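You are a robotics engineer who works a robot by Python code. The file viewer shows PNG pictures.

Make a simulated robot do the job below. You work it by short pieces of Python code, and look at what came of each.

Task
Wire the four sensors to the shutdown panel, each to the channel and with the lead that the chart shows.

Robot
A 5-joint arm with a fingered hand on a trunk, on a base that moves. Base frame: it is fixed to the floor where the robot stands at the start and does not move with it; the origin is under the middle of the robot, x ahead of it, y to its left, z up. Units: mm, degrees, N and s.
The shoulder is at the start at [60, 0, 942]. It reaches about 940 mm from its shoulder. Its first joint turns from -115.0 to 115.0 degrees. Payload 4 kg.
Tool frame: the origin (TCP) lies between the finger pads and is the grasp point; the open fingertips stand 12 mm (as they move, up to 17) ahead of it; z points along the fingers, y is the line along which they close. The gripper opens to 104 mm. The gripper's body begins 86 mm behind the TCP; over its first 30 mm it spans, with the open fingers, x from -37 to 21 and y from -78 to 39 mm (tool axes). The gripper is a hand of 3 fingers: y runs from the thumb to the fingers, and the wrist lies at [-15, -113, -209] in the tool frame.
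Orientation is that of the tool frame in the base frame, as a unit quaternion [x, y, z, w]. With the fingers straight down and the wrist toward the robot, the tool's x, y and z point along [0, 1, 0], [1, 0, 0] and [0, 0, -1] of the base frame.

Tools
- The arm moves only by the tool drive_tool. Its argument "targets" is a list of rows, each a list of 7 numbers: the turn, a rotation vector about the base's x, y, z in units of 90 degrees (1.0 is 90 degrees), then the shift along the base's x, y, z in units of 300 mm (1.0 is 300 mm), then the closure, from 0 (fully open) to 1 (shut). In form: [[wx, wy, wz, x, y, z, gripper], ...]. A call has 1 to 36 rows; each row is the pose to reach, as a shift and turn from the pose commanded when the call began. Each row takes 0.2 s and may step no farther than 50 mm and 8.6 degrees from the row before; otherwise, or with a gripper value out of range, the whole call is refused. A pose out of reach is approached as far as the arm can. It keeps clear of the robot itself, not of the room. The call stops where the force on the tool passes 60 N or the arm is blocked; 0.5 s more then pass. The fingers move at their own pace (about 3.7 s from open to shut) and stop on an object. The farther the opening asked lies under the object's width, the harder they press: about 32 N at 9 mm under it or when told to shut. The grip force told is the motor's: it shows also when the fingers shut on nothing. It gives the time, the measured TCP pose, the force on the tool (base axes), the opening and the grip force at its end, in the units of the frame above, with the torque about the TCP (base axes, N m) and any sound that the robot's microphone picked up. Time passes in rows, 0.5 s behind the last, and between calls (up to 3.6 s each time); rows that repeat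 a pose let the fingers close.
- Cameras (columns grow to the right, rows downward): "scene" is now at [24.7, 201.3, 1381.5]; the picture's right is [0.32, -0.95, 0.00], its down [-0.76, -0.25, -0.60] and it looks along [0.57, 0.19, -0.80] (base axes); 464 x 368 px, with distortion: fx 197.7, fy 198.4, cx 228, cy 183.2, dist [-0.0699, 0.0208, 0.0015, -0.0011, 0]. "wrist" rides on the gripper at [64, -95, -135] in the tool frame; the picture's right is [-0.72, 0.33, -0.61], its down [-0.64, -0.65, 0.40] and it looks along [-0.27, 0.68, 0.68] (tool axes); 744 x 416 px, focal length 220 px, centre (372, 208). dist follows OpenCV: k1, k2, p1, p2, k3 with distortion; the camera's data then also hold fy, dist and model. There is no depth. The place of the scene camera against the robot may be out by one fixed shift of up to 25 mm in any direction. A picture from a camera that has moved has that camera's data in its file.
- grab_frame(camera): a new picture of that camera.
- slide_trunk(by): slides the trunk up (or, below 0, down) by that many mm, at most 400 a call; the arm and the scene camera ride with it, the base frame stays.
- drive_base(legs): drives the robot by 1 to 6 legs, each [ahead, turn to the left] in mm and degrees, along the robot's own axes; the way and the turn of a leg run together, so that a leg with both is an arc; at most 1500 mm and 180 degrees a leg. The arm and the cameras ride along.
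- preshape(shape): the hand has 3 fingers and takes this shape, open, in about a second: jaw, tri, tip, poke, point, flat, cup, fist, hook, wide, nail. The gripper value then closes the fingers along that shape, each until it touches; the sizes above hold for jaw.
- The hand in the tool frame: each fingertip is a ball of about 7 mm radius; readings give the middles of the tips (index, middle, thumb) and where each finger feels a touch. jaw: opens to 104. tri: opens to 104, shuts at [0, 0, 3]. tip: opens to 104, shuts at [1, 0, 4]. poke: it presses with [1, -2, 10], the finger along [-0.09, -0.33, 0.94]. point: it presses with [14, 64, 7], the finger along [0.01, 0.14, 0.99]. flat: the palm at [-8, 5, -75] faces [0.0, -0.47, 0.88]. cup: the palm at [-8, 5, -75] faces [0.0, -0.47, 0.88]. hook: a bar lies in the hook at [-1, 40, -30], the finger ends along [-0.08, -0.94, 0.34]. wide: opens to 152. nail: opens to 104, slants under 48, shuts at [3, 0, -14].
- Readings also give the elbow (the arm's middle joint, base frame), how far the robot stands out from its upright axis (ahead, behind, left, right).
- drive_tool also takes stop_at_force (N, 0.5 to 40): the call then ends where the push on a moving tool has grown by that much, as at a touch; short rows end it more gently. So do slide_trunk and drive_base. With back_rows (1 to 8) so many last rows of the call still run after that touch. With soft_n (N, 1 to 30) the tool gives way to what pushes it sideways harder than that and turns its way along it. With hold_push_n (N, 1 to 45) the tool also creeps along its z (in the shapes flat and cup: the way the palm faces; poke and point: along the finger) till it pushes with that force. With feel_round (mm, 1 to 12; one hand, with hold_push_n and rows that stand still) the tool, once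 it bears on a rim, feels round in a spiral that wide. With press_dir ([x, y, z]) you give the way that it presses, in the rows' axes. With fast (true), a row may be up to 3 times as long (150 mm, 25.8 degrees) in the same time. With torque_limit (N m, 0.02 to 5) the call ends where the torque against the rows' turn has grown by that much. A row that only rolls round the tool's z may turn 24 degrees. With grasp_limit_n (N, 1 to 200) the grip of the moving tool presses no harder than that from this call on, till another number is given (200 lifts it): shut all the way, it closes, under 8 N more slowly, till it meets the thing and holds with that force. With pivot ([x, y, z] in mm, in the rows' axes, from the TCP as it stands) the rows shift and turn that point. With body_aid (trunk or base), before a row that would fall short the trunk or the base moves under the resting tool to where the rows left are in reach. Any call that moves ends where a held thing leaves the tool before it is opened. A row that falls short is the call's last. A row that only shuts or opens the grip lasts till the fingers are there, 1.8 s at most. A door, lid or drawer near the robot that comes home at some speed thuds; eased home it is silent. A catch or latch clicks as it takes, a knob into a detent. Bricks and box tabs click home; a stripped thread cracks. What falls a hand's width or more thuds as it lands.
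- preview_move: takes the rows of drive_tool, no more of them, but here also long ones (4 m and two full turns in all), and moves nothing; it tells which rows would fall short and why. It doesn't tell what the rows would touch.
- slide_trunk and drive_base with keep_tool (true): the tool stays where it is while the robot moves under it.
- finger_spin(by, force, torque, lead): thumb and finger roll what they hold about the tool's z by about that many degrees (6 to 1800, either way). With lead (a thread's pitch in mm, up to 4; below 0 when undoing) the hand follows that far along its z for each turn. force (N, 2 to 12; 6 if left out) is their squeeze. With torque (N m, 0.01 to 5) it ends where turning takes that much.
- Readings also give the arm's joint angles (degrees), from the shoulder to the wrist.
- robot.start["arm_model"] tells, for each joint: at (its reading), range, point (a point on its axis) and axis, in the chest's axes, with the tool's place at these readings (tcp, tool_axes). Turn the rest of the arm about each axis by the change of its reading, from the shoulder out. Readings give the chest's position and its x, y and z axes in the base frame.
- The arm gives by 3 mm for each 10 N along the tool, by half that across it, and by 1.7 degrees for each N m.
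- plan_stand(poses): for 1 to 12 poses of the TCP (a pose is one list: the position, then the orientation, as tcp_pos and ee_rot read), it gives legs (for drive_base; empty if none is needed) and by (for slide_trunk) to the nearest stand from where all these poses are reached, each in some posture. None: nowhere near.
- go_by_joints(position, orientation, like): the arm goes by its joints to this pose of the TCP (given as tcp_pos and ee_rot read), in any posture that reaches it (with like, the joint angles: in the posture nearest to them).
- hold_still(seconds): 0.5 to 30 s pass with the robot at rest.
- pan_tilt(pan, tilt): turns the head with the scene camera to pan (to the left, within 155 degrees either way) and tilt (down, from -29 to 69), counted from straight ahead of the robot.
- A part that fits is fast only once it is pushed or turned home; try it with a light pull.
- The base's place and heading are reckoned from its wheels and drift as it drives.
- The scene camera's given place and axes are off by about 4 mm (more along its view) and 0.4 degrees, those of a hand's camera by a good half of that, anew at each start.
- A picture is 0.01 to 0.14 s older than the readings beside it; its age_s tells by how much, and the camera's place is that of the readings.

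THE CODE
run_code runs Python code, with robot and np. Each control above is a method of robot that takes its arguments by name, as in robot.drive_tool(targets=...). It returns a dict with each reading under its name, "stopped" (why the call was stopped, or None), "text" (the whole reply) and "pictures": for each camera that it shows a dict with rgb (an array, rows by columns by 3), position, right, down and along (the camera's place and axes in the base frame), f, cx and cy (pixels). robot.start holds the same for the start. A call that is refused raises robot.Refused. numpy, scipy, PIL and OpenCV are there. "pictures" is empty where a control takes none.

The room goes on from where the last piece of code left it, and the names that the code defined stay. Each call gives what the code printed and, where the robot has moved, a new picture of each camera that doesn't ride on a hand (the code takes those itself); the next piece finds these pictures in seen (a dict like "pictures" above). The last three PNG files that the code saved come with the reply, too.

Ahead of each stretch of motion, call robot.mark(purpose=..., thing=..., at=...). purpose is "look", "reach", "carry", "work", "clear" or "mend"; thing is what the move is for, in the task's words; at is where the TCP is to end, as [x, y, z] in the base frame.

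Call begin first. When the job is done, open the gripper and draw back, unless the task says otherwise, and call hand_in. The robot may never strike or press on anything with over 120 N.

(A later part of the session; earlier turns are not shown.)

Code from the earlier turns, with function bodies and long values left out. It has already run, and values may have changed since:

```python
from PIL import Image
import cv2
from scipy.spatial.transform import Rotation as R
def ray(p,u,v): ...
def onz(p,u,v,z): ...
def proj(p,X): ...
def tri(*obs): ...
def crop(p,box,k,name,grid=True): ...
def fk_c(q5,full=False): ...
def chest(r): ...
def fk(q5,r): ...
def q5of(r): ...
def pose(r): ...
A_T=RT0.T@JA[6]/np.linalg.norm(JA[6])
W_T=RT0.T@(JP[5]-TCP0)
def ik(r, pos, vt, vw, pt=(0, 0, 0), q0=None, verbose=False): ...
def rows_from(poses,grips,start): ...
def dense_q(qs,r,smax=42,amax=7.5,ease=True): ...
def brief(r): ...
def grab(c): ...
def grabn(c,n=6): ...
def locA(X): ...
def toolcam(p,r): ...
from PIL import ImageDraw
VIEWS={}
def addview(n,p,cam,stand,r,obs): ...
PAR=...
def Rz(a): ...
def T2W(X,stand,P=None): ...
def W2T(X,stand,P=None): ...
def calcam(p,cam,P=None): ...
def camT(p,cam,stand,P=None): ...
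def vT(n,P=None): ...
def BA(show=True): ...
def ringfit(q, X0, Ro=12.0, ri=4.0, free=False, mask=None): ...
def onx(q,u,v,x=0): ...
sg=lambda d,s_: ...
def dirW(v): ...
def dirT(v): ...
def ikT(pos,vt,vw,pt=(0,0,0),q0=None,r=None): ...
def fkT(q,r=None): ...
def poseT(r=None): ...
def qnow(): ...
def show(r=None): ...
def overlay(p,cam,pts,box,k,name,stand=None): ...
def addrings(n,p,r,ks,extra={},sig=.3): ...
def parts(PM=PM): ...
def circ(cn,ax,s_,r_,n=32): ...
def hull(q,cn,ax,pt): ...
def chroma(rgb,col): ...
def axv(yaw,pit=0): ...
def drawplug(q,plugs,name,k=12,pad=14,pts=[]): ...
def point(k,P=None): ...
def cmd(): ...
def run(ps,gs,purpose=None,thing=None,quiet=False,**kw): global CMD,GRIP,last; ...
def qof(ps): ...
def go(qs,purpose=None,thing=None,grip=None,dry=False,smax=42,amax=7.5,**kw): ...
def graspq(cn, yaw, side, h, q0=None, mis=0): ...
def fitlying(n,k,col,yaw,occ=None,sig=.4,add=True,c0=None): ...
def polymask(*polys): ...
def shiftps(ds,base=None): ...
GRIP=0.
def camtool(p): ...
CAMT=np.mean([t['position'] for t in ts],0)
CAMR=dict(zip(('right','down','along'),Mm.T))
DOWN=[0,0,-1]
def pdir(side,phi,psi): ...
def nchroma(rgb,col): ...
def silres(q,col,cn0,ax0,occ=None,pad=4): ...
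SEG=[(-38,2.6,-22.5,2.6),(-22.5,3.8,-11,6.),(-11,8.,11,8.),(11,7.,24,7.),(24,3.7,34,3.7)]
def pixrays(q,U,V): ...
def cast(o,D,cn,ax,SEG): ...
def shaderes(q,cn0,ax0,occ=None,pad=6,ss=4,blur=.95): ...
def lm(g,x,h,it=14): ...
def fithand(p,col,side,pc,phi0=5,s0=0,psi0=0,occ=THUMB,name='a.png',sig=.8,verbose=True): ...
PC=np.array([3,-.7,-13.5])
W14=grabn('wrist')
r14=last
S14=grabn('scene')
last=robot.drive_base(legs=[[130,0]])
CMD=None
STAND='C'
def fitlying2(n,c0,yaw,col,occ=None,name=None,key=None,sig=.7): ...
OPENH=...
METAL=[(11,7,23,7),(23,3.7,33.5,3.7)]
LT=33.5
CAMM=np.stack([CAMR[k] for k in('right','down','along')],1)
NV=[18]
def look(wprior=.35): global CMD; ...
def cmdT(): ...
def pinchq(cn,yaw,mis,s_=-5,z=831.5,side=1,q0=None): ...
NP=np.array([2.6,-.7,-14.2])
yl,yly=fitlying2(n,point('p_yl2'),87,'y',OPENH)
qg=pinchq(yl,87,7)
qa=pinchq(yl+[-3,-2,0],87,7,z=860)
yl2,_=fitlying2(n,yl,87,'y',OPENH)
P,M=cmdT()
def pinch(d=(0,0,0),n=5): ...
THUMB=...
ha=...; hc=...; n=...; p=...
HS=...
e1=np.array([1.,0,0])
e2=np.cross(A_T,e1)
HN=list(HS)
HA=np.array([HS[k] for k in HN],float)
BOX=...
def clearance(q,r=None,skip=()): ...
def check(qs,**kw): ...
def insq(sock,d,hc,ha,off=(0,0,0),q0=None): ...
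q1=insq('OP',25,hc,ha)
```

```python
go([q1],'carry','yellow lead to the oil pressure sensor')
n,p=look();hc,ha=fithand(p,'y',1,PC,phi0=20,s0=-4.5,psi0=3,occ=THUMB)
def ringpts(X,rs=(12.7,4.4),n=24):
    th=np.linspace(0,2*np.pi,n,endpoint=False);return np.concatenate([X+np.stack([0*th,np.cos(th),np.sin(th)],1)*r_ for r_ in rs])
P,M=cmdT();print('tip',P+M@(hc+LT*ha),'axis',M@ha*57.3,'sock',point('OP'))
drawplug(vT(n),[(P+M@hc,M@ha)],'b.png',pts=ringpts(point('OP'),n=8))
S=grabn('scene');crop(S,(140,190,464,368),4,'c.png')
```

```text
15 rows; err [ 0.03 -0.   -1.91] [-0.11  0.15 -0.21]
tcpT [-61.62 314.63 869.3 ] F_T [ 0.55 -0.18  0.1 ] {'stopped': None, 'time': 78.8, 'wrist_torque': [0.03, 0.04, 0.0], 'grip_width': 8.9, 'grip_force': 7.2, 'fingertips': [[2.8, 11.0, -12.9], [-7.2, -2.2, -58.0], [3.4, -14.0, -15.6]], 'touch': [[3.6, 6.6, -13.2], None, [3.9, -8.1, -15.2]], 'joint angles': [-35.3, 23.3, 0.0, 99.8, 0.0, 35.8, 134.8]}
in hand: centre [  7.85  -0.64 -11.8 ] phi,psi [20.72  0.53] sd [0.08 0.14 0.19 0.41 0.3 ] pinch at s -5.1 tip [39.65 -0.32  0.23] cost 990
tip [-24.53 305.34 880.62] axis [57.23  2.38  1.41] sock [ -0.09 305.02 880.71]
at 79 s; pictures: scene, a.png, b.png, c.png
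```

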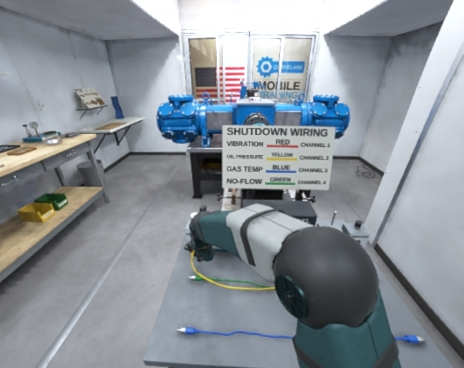

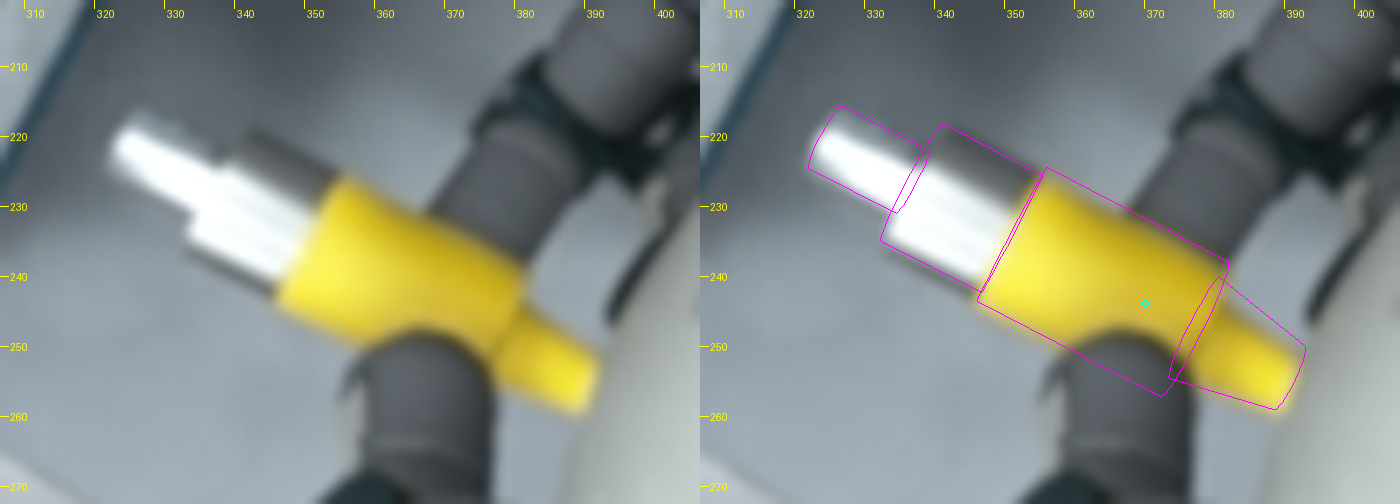

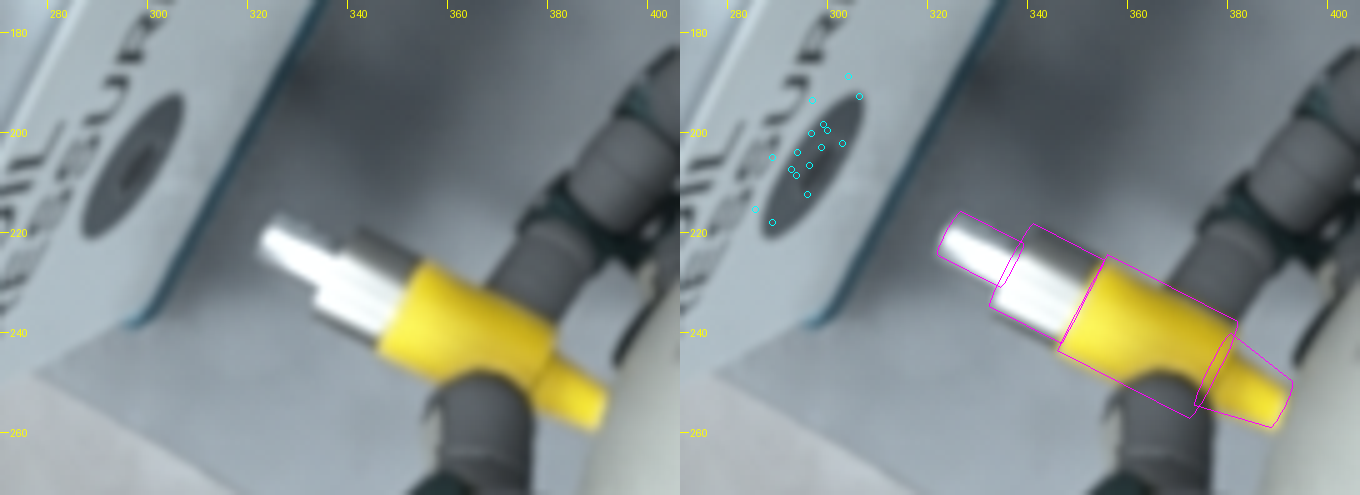

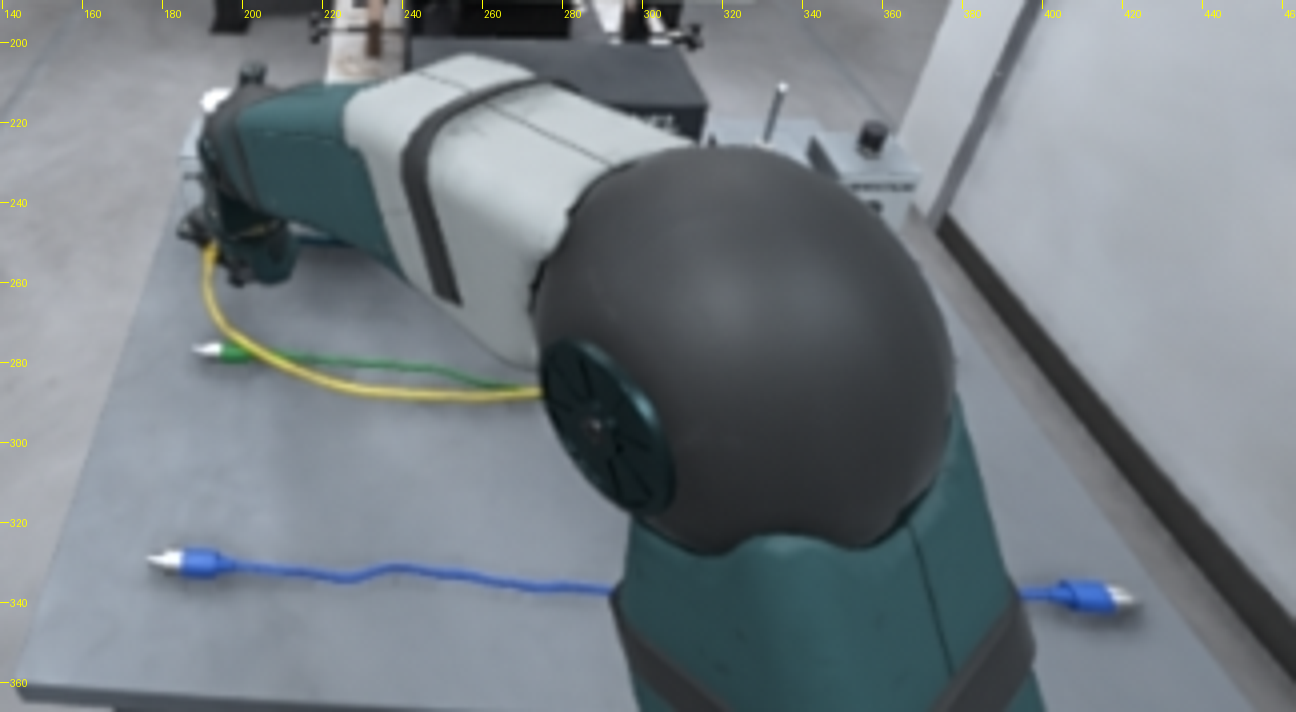

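```python
def seesock(n,k,add=True,mask=None):
    q=vT(n);X0=point(k);Ro,ri=(13.8,4.6) if k in '1234' else (12.8,3.7)
    best=None
    for dx in(-3,0,3):
        X1=onx(q,*proj(q,X0+[dx,0,0])[0],X0[0]);res=ringfit(q,X1,Ro,ri,mask=mask)
        res=ringfit(q,onx(q,*res[0],X0[0]),Ro,ri,mask=mask)
        if best is None or res[2]<best[2]:best=res
    def solve(uv):
        o,d=ray(q,*uv);w=1/np.array([1.8,1.8,1.]);t=((X0-o)*w)@(d*w)/((d*w)@(d*w));return o+t*d
    X=solve(best[0]);uv,x,e=ringfit(q,X,Ro,ri,mask=mask);X=solve(uv)
    print('socket',k,'seen at',X,'model',X0,'rms',round(e,1))
    if add:VIEWS[n]['obs'][k]=(*uv,1.)
    return X
def align(k,col,name='a.png',phi0=None):
    global hc,ha
    n,p=look();phi=np.degrees(np.arctan2(ha[2],abs(ha[0])));side=int(np.sign(ha[0]))
    hc,ha=fithand(p,col,side,PC,phi0=phi,s0=(PC-hc)@ha,psi0=np.degrees(np.arcsin(ha[1])),occ=THUMB,name=None)
    P,M=cmdT();q=vT(n);m=np.zeros((416,744),np.uint8)
    for pt in SEG:
        pp,h=hull(q,P+M@hc,M@ha,pt);cv2.fillPoly(m,[np.round(pp[h.vertices]).astype(np.int32)],1)
    X=seesock(n,k,mask=cv2.dilate(m,np.ones((5,5),np.uint8))==0);tip=P+M@(hc+LT*ha)
    print('tip',tip,'tip-socket',tip-X,'axis deg',M@ha*57.3)
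    drawplug(q,[(P+M@hc,M@ha)],name,pts=ringpts(X,n=8));return X
X=seesock(n,'OP');off=X-point('OP')
ham=ha*.7+.3*pdir(1,19.8,3.4)
q1=ikT(X+[-3,0,0],ham,[1,0,0],pt=hc+LT*ha,q0=q5of(last))
go([q1],'carry','yellow lead to the oil pressure sensor',smax=12)
X=align('OP','y')
```

```text
socket OP seen at [ -2.   306.59 880.66] model [ -0.09 305.02 880.71] rms 6.1
2 rows; err [-0.7   3.7   0.39] [0.09 0.07 0.13]
tcpT [-42.41 319.91 871.3 ] F_T [ 0.9   1.02 -0.8 ] {'stopped': None, 'time': 79.6, 'wrist_torque': [0.0, -0.02, -0.01], 'grip_width': 8.8, 'grip_force': 6.9, 'fingertips': [[2.8, 11.0, -12.9], [-7.2, -2.2, -58.0], [3.4, -14.0, -15.6]], 'touch': [[2.5, 5.7, -13.4], None, [2.0, -7.9, -15.5]], 'joint angles': [-34.8, 26.1, 0.0, 94.9, 0.0, 38.6, 135.8]}
in hand: centre [  7.9   -0.78 -11.67] phi,psi [19.18 -0.14] sd [0.1  0.15 0.22 0.47 0.34] pinch at s -5.2 tip [40.01 -0.86 -0.49] cost 1221
socket OP seen at [ -1.3  306.31 880.74] model [ -0.09 305.02 880.71] rms 6.5
tip [ -5.34 308.71 881.94] tip-socket [-4.04  2.4   1.21] axis deg [57.27  0.09  1.95]
at 80 s; pictures: scene, a.png
```

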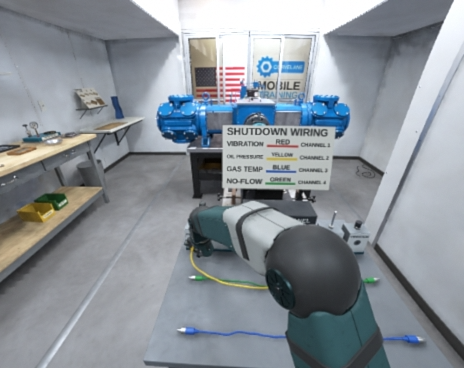

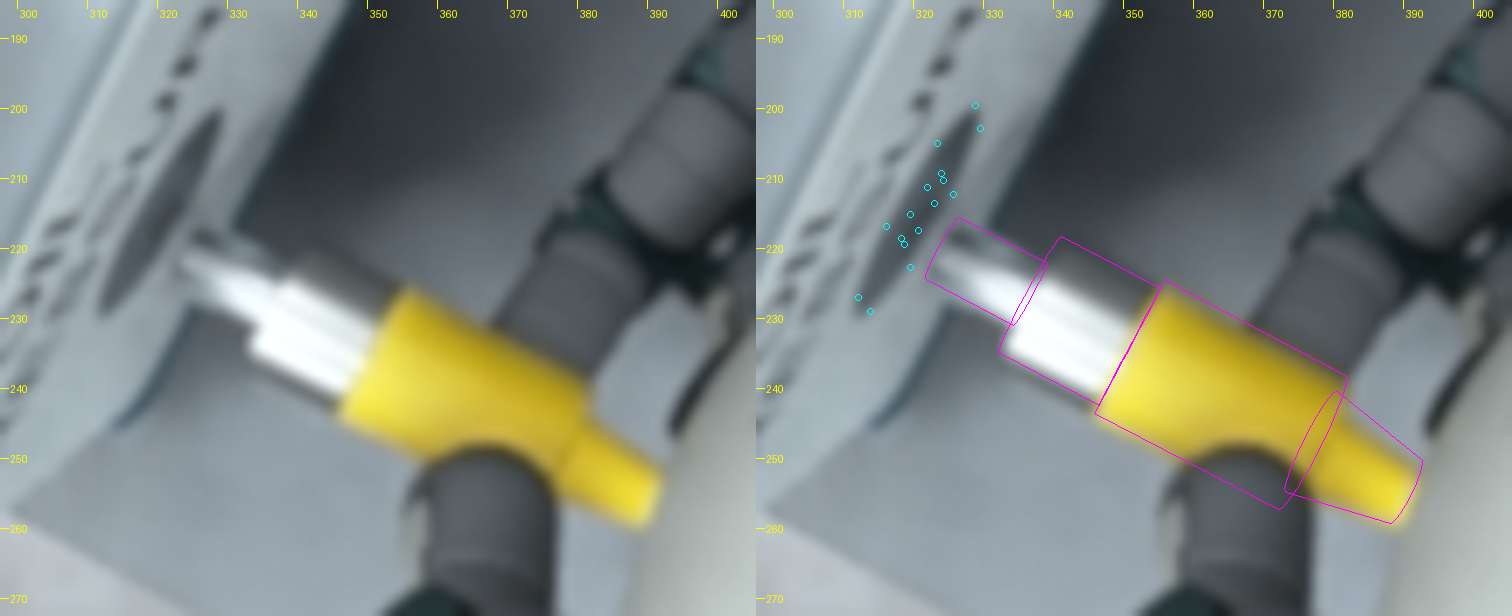

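```python
run(shiftps([[2,-2.2,-.8]]),1.0)
X=align('OP','y')
```

```text
1 rows; err [-0.48 -0.35 -1.01] [ 0.05 -0.08 -0.09]
tcpT [-40.62 316.01 869.5 ] F_T [-0.29 -0.06 -0.3 ] {'stopped': None, 'time': 80.1, 'wrist_torque': [0.0, -0.01, 0.04], 'grip_width': 8.8, 'grip_force': 7.1, 'fingertips': [[2.8, 11.0, -12.9], [-7.2, -2.2, -58.0], [3.4, -14.0, -15.6]], 'touch': [[2.9, 6.7, -12.9], None, [1.4, -9.7, -14.7]], 'joint angles': [-34.4, 26.2, 0.0, 95.0, 0.0, 38.3, 135.7]}
in hand: centre [  7.16  -0.81 -11.35] phi,psi [22.55  2.12] sd [0.09 0.16 0.23 0.51 0.37] pinch at s -4.7 tip [38.54  0.45  1.68] cost 1142
socket OP seen at [ -1.59 306.53 880.75] model [ -0.09 305.02 880.71] rms 7.2
tip [ -4.25 307.01 878.28] tip-socket [-2.66  0.48 -2.47] axis deg [57.26  1.11 -1.87]
at 80 s; pictures: scene, a.png
```

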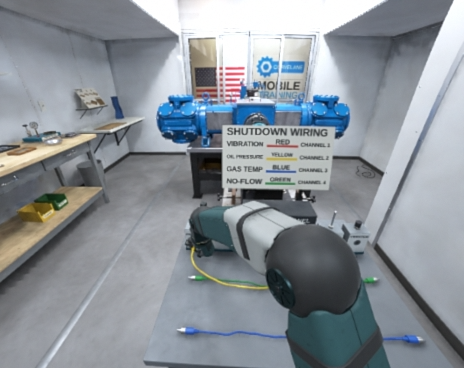

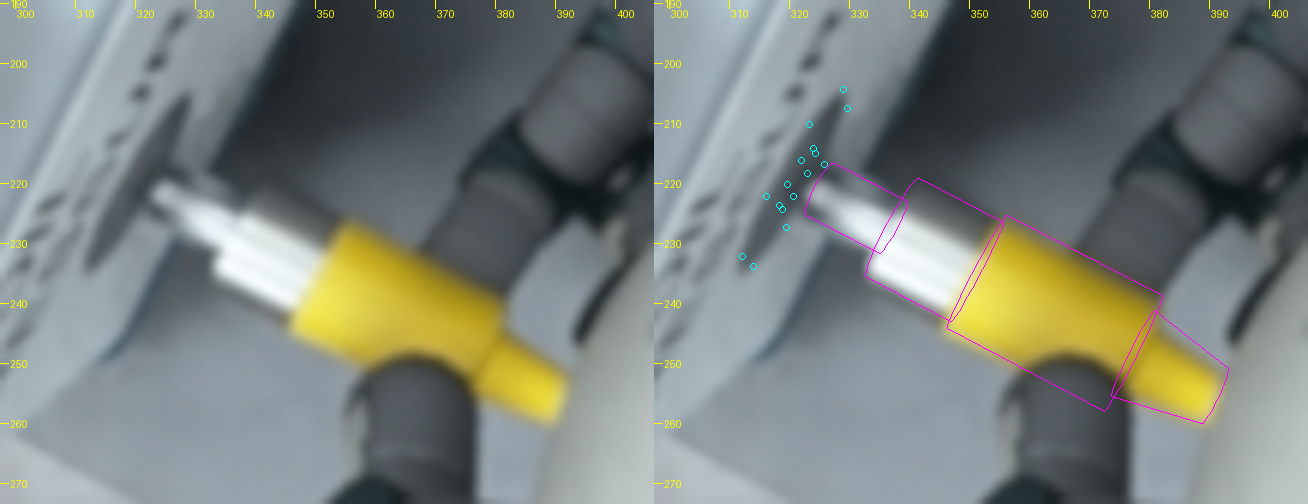

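```python
hc=np.array([7.6,-.75,-11.65]);ha=pdir(1,20.5,1)
def tipnow():
    P,M=poseT();return P+M@(hc+LT*ha)
run(shiftps([[1.5*i,0,.7] for i in range(1,11)]),1.0,'work','yellow plug into the oil pressure sensor',stop_at_force=5)
print('tip',tipnow()-X)
n,p=look();P,M=cmdT();drawplug(vT(n),[(P+M@hc,M@ha)],'a.png',pts=ringpts(X,n=8))
```

```text
10 rows; err [-11.94  -0.14   0.57] [-0.16 -0.03  0.06]
tcpT [-37.38 315.7  871.5 ] F_T [-3.93 -1.69  0.  ] {'stopped': "stopped in row 5: the force on the tool changed by as much as was asked; the commanded pose now lies on the row's line, as far along as the tool got", 'time': 81.5, 'wrist_torque': [0.0, 0.01, -0.08], 'grip_width': 9.3, 'grip_force': 13.0, 'fingertips': [[4.4, 10.0, -13.8], [-7.2, -2.2, -58.0], [3.4, -14.0, -15.6]], 'touch': [[4.1, 6.7, -14.4], None, [2.3, -8.5, -15.7]], 'joint angles': [-34.3, 26.4, 0.0, 94.4, 0.0, 38.7, 135.5], 'stopped in row 5': "the force on the tool changed by as much as was asked; the commanded pose now lies on the row's line, as far along as the tool got"}
tip [ 0.73 -0.45  0.36]
at 82 s; pictures: scene, a.png
```

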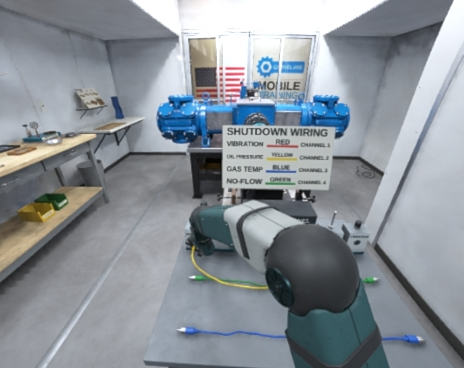

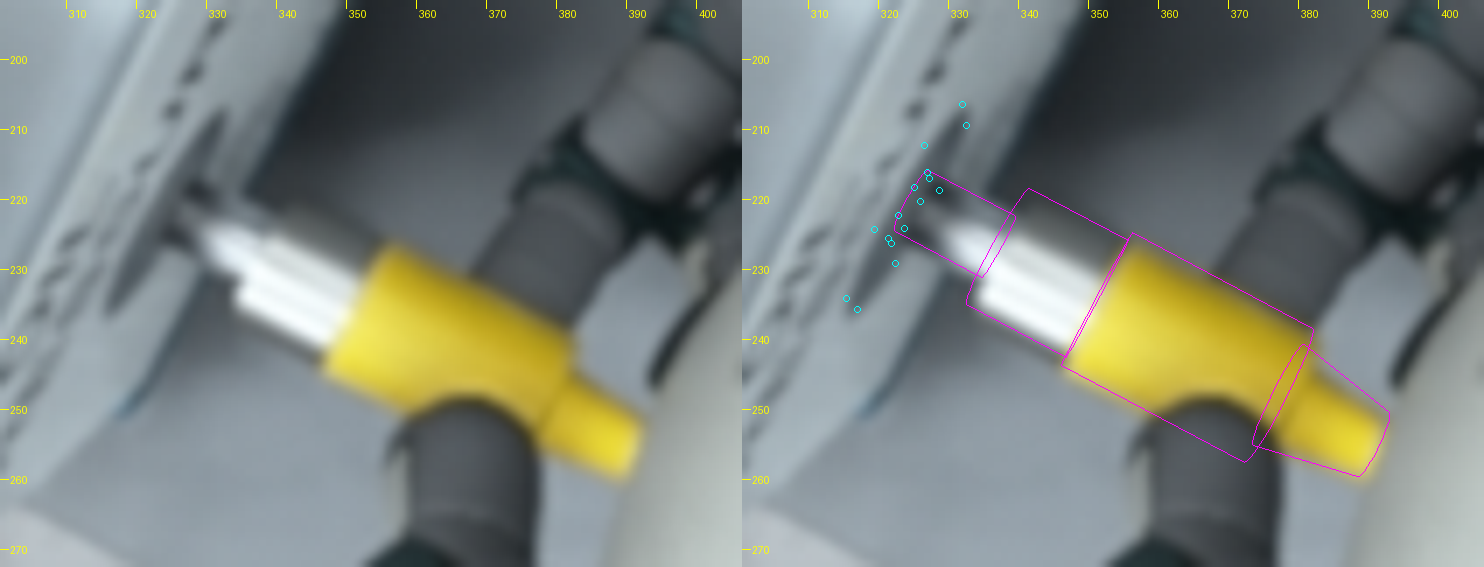

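```python
FWD=[float(x) for x in dirW([1,0,0])]
run(shiftps([[0,0,0]]*2),1.0,hold_push_n=9,press_dir=FWD,feel_round=3)
print('tip',tipnow()-X)
n,p=look();P,M=cmdT();drawplug(vT(n),[(P+M@hc,M@ha)],'a.png',pts=ringpts(X,n=8))
```

```text
2 rows; err [ 7.23 -0.45 -0.02] [ 0.48 -0.1  -1.05]
tcpT [-30.75 314.92 871.2 ] F_T [-4.14  1.13 -0.2 ] {'stopped': 'stopped in row 2: it sank and bears again, or is held from two sides; the commanded pose is now the measured one', 'time': 89.6, 'mean force': [0.49, 4.35, -0.56], 'wrist_torque': [-0.05, 0.01, -0.05], 'grip_width': 9.1, 'grip_force': 16.3, 'fingertips': [[5.5, 10.8, -13.3], [-7.2, -2.2, -58.0], [3.0, -13.1, -15.8]], 'touch': [[5.5, 6.2, -12.9], None, [2.7, -8.1, -15.1]], 'joint angles': [-33.9, 27.2, 0.0, 93.4, 0.0, 38.6, 136.2], 'the tool went since the first touch': [-2.2, -7.2, -0.4], 'stopped in row 2': 'it sank and bears again, or is held from two sides; the commanded pose is now the measured one'}
tip [ 7.14 -2.07  0.03]
at 90 s; pictures: scene, a.png
```

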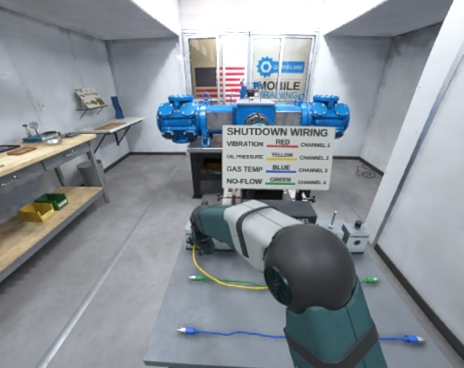

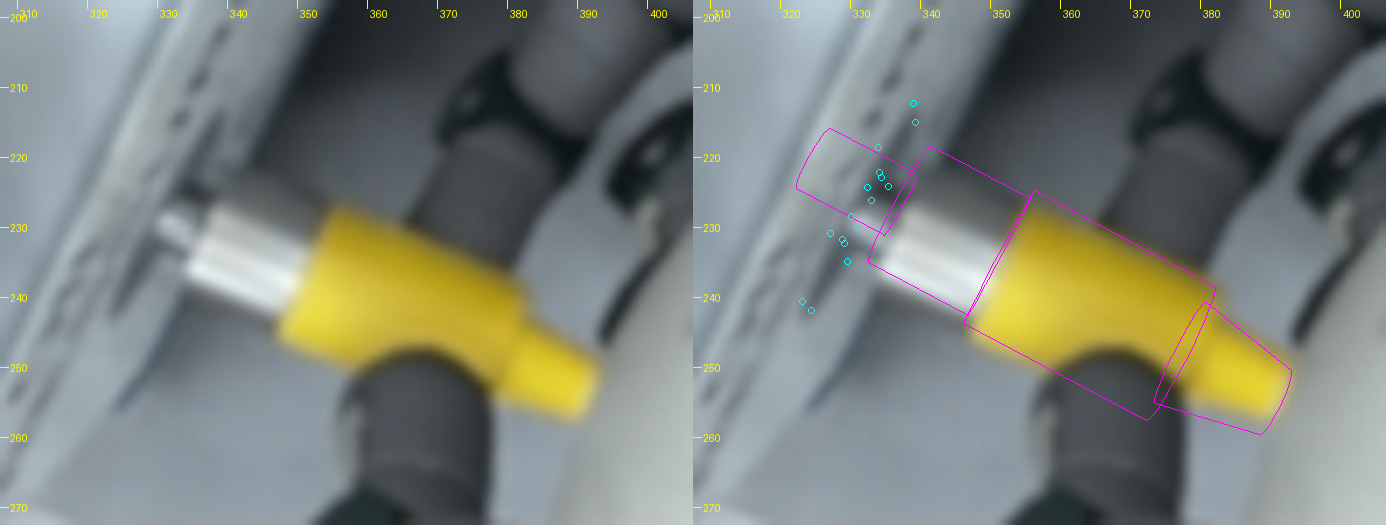

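```python
def facemask(n,X):
    q=vT(n);pts=proj(q,[X+[-.5,y,4] for y in(-40,40)]+[X+[25,y,4] for y in(40,-40)]);return polymask(pts)
hc2,ha2=fithand(p,'y',1,PC,phi0=22,s0=-4.5,psi0=-4,occ=THUMB|facemask(n,X))
P,M=cmdT();print('centre',P+M@hc2-X,'tip',P+M@(hc2+LT*ha2)-X,'axis',M@ha2*57.3)
def rectify(n,X,name,xr=(-70,15),yr=25,k=10):
    q=vT(n);xs=np.arange(xr[0],xr[1],1/k);ys=np.arange(yr,-yr,-1/k);XX,YY=np.meshgrid(xs,ys)
    uv=proj(q,np.stack([XX.ravel(),YY.ravel(),0*XX.ravel()],1)+X).reshape(XX.shape+(2,)).astype(np.float32)
    im=Image.fromarray(cv2.remap(q['rgb'],uv[...,0],uv[...,1],cv2.INTER_CUBIC));d=ImageDraw.Draw(im)
    for y in(-8,0,8):
        for x in range(0,im.width,20):d.line([x,(yr-y)*k,x+5,(yr-y)*k],fill='magenta')
    for x in range(xr[0],xr[1],10):d.line([(x-xr[0])*k,0,(x-xr[0])*k,(yr-12)*k],fill='cyan');d.text(((x-xr[0])*k+3,3),str(x),fill='cyan')
    im.save(name)
rectify(n,X,'b.png')
```

```text
in hand: centre [  7.16  -0.51 -11.29] phi,psi [18.38 -5.44] sd [0.19 0.23 0.29 0.69 0.47] pinch at s -4.6 tip [39.28 -3.73 -0.62] cost 751
centre [-26.76  -1.6   -1.11] tip [ 6.49 -0.63  2.85] axis [56.87  1.67  6.77]
at 90 s; pictures: a.png, b.png
```

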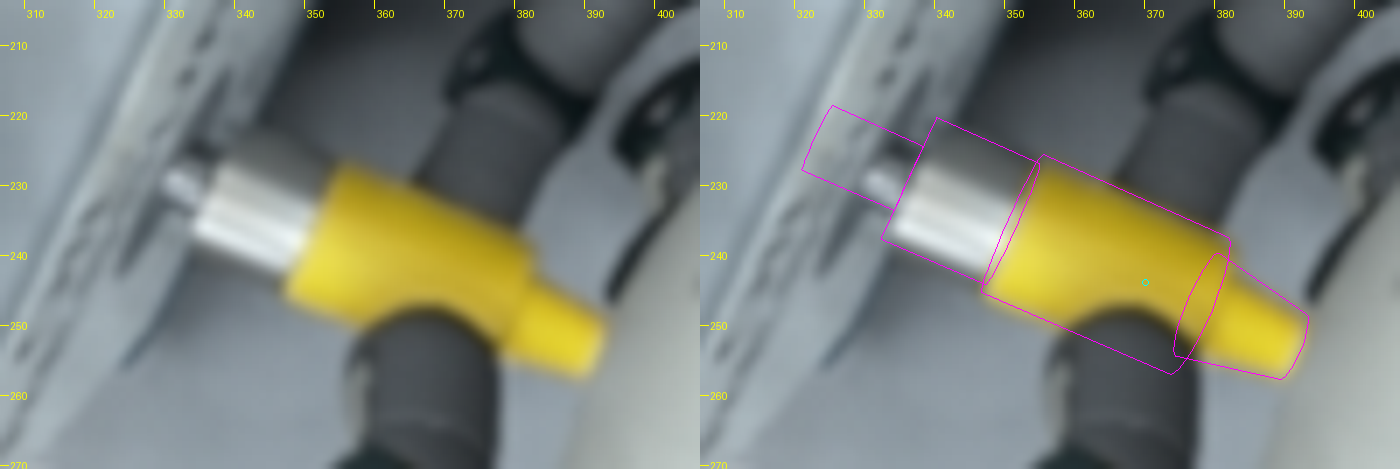

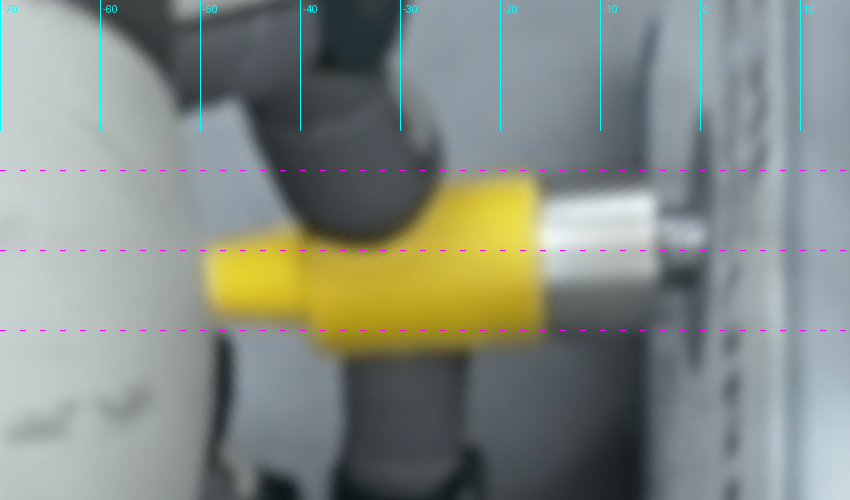

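```python
run(shiftps([[0,1.3,.7]]*6),1.0,hold_push_n=14,press_dir=FWD,grasp_limit_n=30)
print('tip',tipnow()-X)
n,p=look();rectify(n,X,'b.png')
```

```text
6 rows; err [ 2.73 -0.77  0.49] [-0.03 -0.17 -0.13]
tcpT [-28.15 315.18 872.  ] F_T [-12.04  -0.21  -0.3 ] {'stopped': None, 'time': 91.0, 'mean force': [2.06, 10.08, -0.36], 'wrist_torque': [-0.11, 0.04, -0.12], 'grip_width': 8.1, 'grip_force': 30.1, 'fingertips': [[2.9, 10.1, -14.4], [-7.2, -2.2, -58.0], [2.4, -13.0, -16.5]], 'touch': [[3.2, 5.7, -13.9], None, [1.8, -7.6, -14.9]], 'joint angles': [-33.8, 27.6, 0.0, 92.7, 0.0, 38.9, 136.1]}
tip [ 9.69 -1.86  0.98]
at 91 s; pictures: scene, b.png
```

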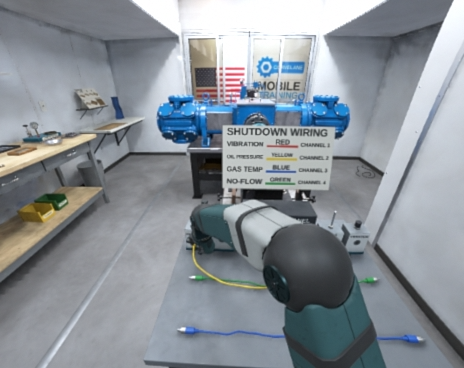

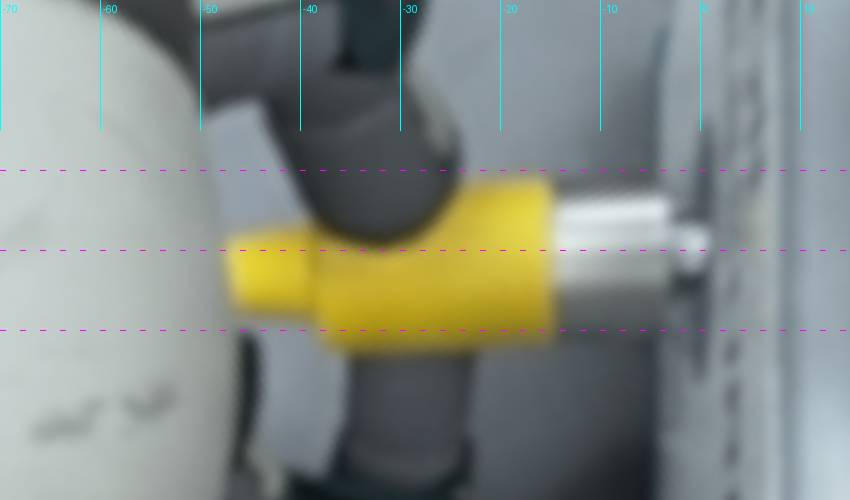

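```python
run(shiftps([[0,.5,0]]*6),1.0,hold_push_n=22,press_dir=FWD,grasp_limit_n=200)
print('tip',tipnow()-X)
n,p=look();rectify(n,X,'b.png')
```

```text
6 rows; err [ 4.6   0.52 -0.24] [-0.16  0.21 -0.1 ]
tcpT [-23.39 315.42 871.4 ] F_T [-19.19   2.     0.2 ] {'stopped': None, 'time': 92.5, 'mean force': [4.12, 15.29, 0.06], 'wrist_torque': [-0.1, 0.03, -0.31], 'grip_width': 8.2, 'grip_force': 32.0, 'fingertips': [[2.9, 10.1, -14.4], [-7.2, -2.2, -58.0], [1.4, -12.4, -16.0]], 'touch': [[4.2, 6.1, -14.6], None, [0.7, -7.9, -15.8]], 'joint angles': [-33.5, 28.5, 0.0, 91.2, 0.0, 39.6, 136.0], 'heard': 'snap'}
tip [14.48 -1.61  0.29]
at 93 s; pictures: scene, b.png
```

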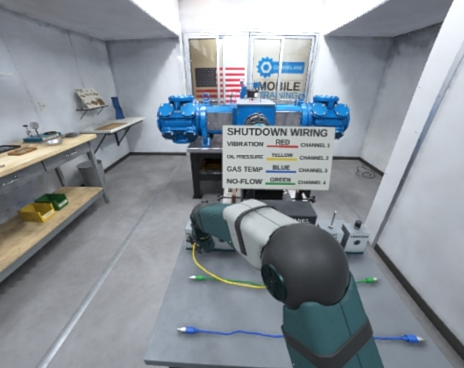

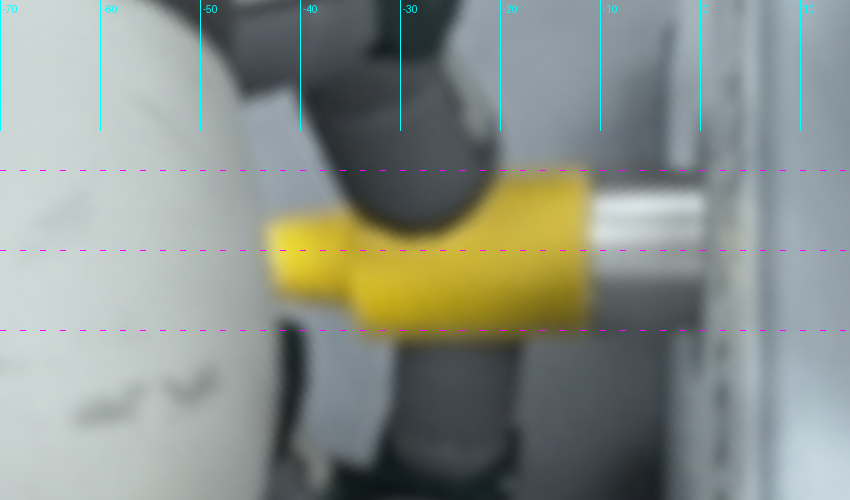

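```python
BACK=[-x for x in FWD]
run(shiftps([[0,0,0]]*8),1.0,'work','yellow plug in the oil pressure sensor, light pull',hold_push_n=3.5,press_dir=BACK)
print('tip',tipnow()-X)
n,p=look();rectify(n,X,'b.png');crop(p,(0,0,744,416),2,'a.png')
S=grabn('scene');crop(S,(140,190,464,368),4,'c.png')
```

```text
8 rows; err [-3.07  3.13 -1.02] [0.16 0.05 0.26]
tcpT [-26.32 318.46 871.2 ] F_T [ 4.01 -1.47 -1.8 ] {'stopped': None, 'time': 94.3, 'mean force': [-1.36, -2.32, -0.4], 'wrist_torque': [0.06, -0.01, 0.02], 'grip_width': 7.0, 'grip_force': 31.5, 'fingertips': [[2.9, 10.1, -14.4], [-8.0, -2.5, -58.5], [2.5, -13.5, -16.1]], 'touch': [[3.1, 7.3, -13.7], None, [2.3, -8.0, -15.6]], 'joint angles': [-34.0, 27.7, 0.0, 92.4, 0.0, 39.0, 136.3]}
tip [11.59  1.54  0.05]
at 94 s; pictures: scene, b.png, a.png, c.png
```

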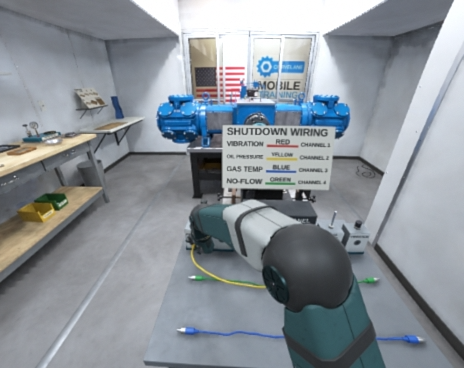

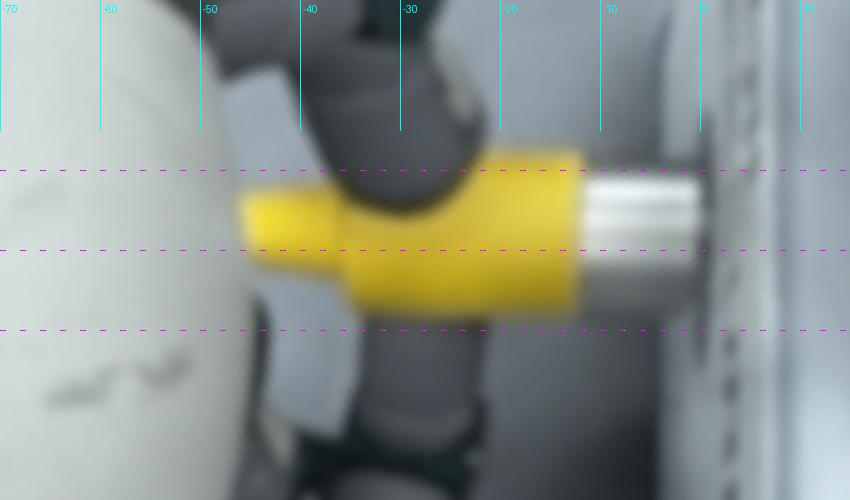

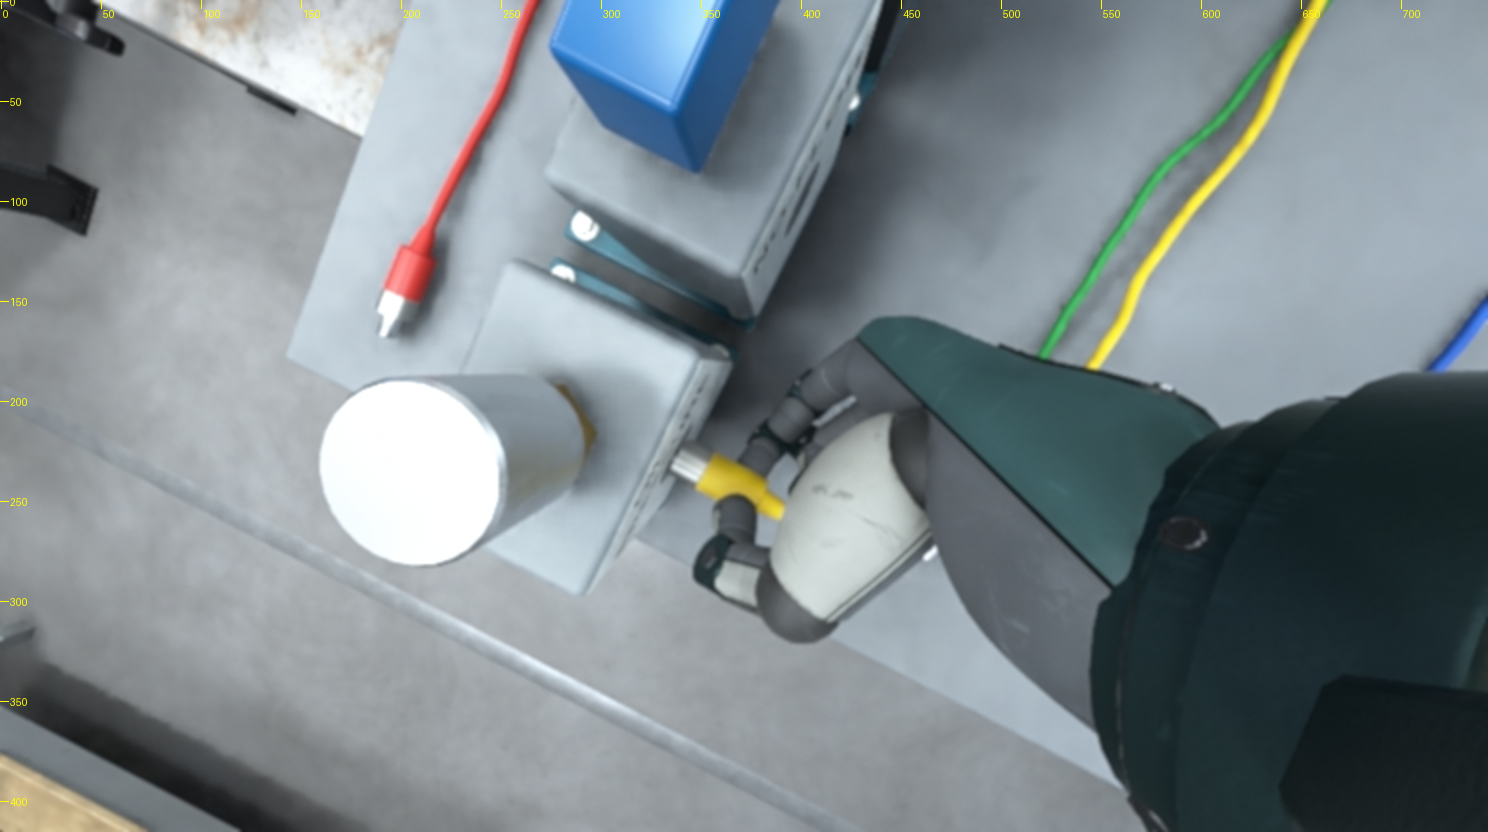

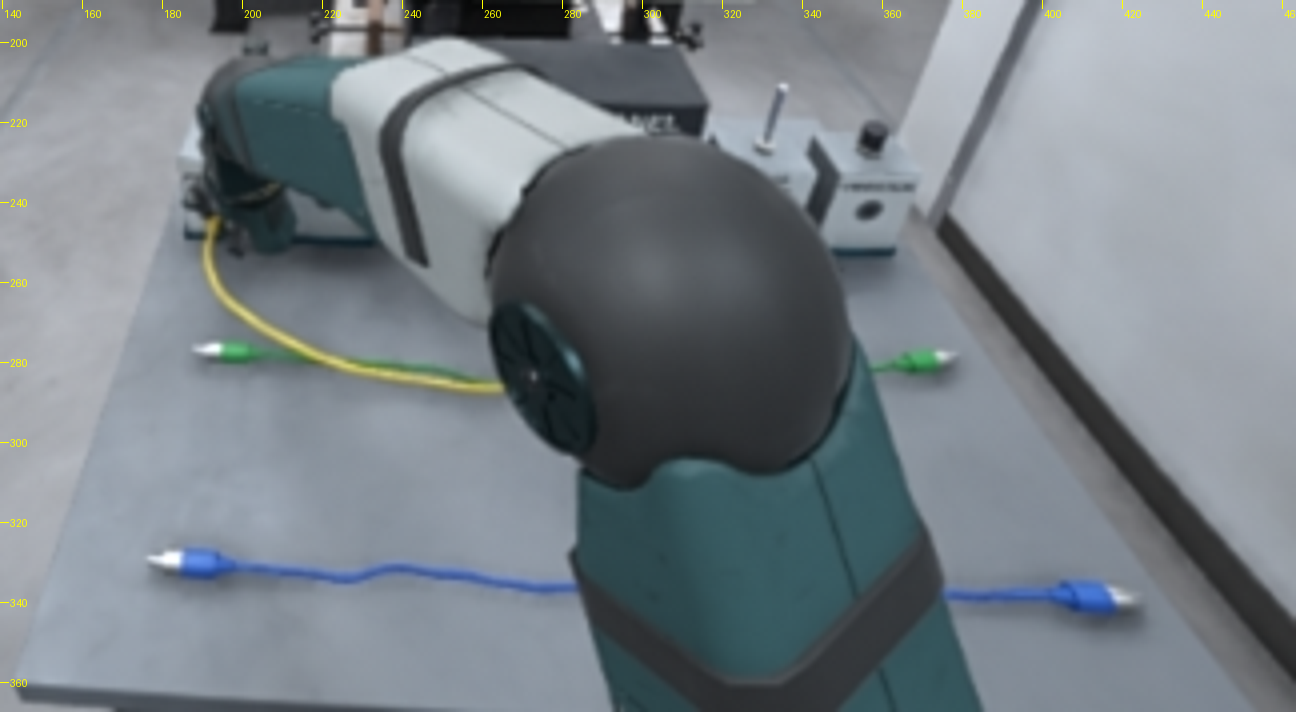

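```python
nOP=n
rl,rly=fitlying2(n,onz(vT(n),205,136,828),90,'r',name='c.png')
q=vT(n);print('table back corner',onz(q,143,178,820),'sensor top',[onz(q,u,v,924) for u,v in[(257,129),(366,180),(292,298),(272,87),(374,160)]])
qs=toolcam(calcam(S14,'scene'),r14);qw=camtool(W14)
g=dict(W14);g['rgb']=(255*(W14['rgb']/255.)**.7).astype(np.uint8)
def spheres(q,box,k,name,keys):
    im=crop(q,box,k,name);d=ImageDraw.Draw(im)
    for kk in keys:
        c_=np.array(HS[kk][:3],float);uv=proj(q,c_)[0];rr=HS[kk][3]*q['f']/((c_-q['position'])@q['along'])*k
        x,y=(uv-box[:2]+.5)*k;d.ellipse([x-rr,y-rr,x+rr,y+rr],outline='magenta')
    im.save(name)
qw['rgb']=g['rgb'];qs['rgb']=(255*(S14['rgb']/255.)**.6).astype(np.uint8)
spheres(qw,(330,150,490,330),6,'a.png',HN[:14]);spheres(qs,(272,200,322,252),20,'b.png',HN[:15])
```

```text
W29 r sil [161.94 302.62  89.22] shade [161.9  302.51  88.96] 377
table back corner [215.07 375.   820.  ] sensor top [array([ 56.09, 268.1 , 924.  ]), array([ -8.46, 265.74, 924.  ]), array([ -0.71, 345.78, 924.  ]), array([ 57.32, 245.02, 924.  ]), array([ -7.52, 254.49, 924.  ])]
at 94 s; pictures: c.png, a.png, b.png
```

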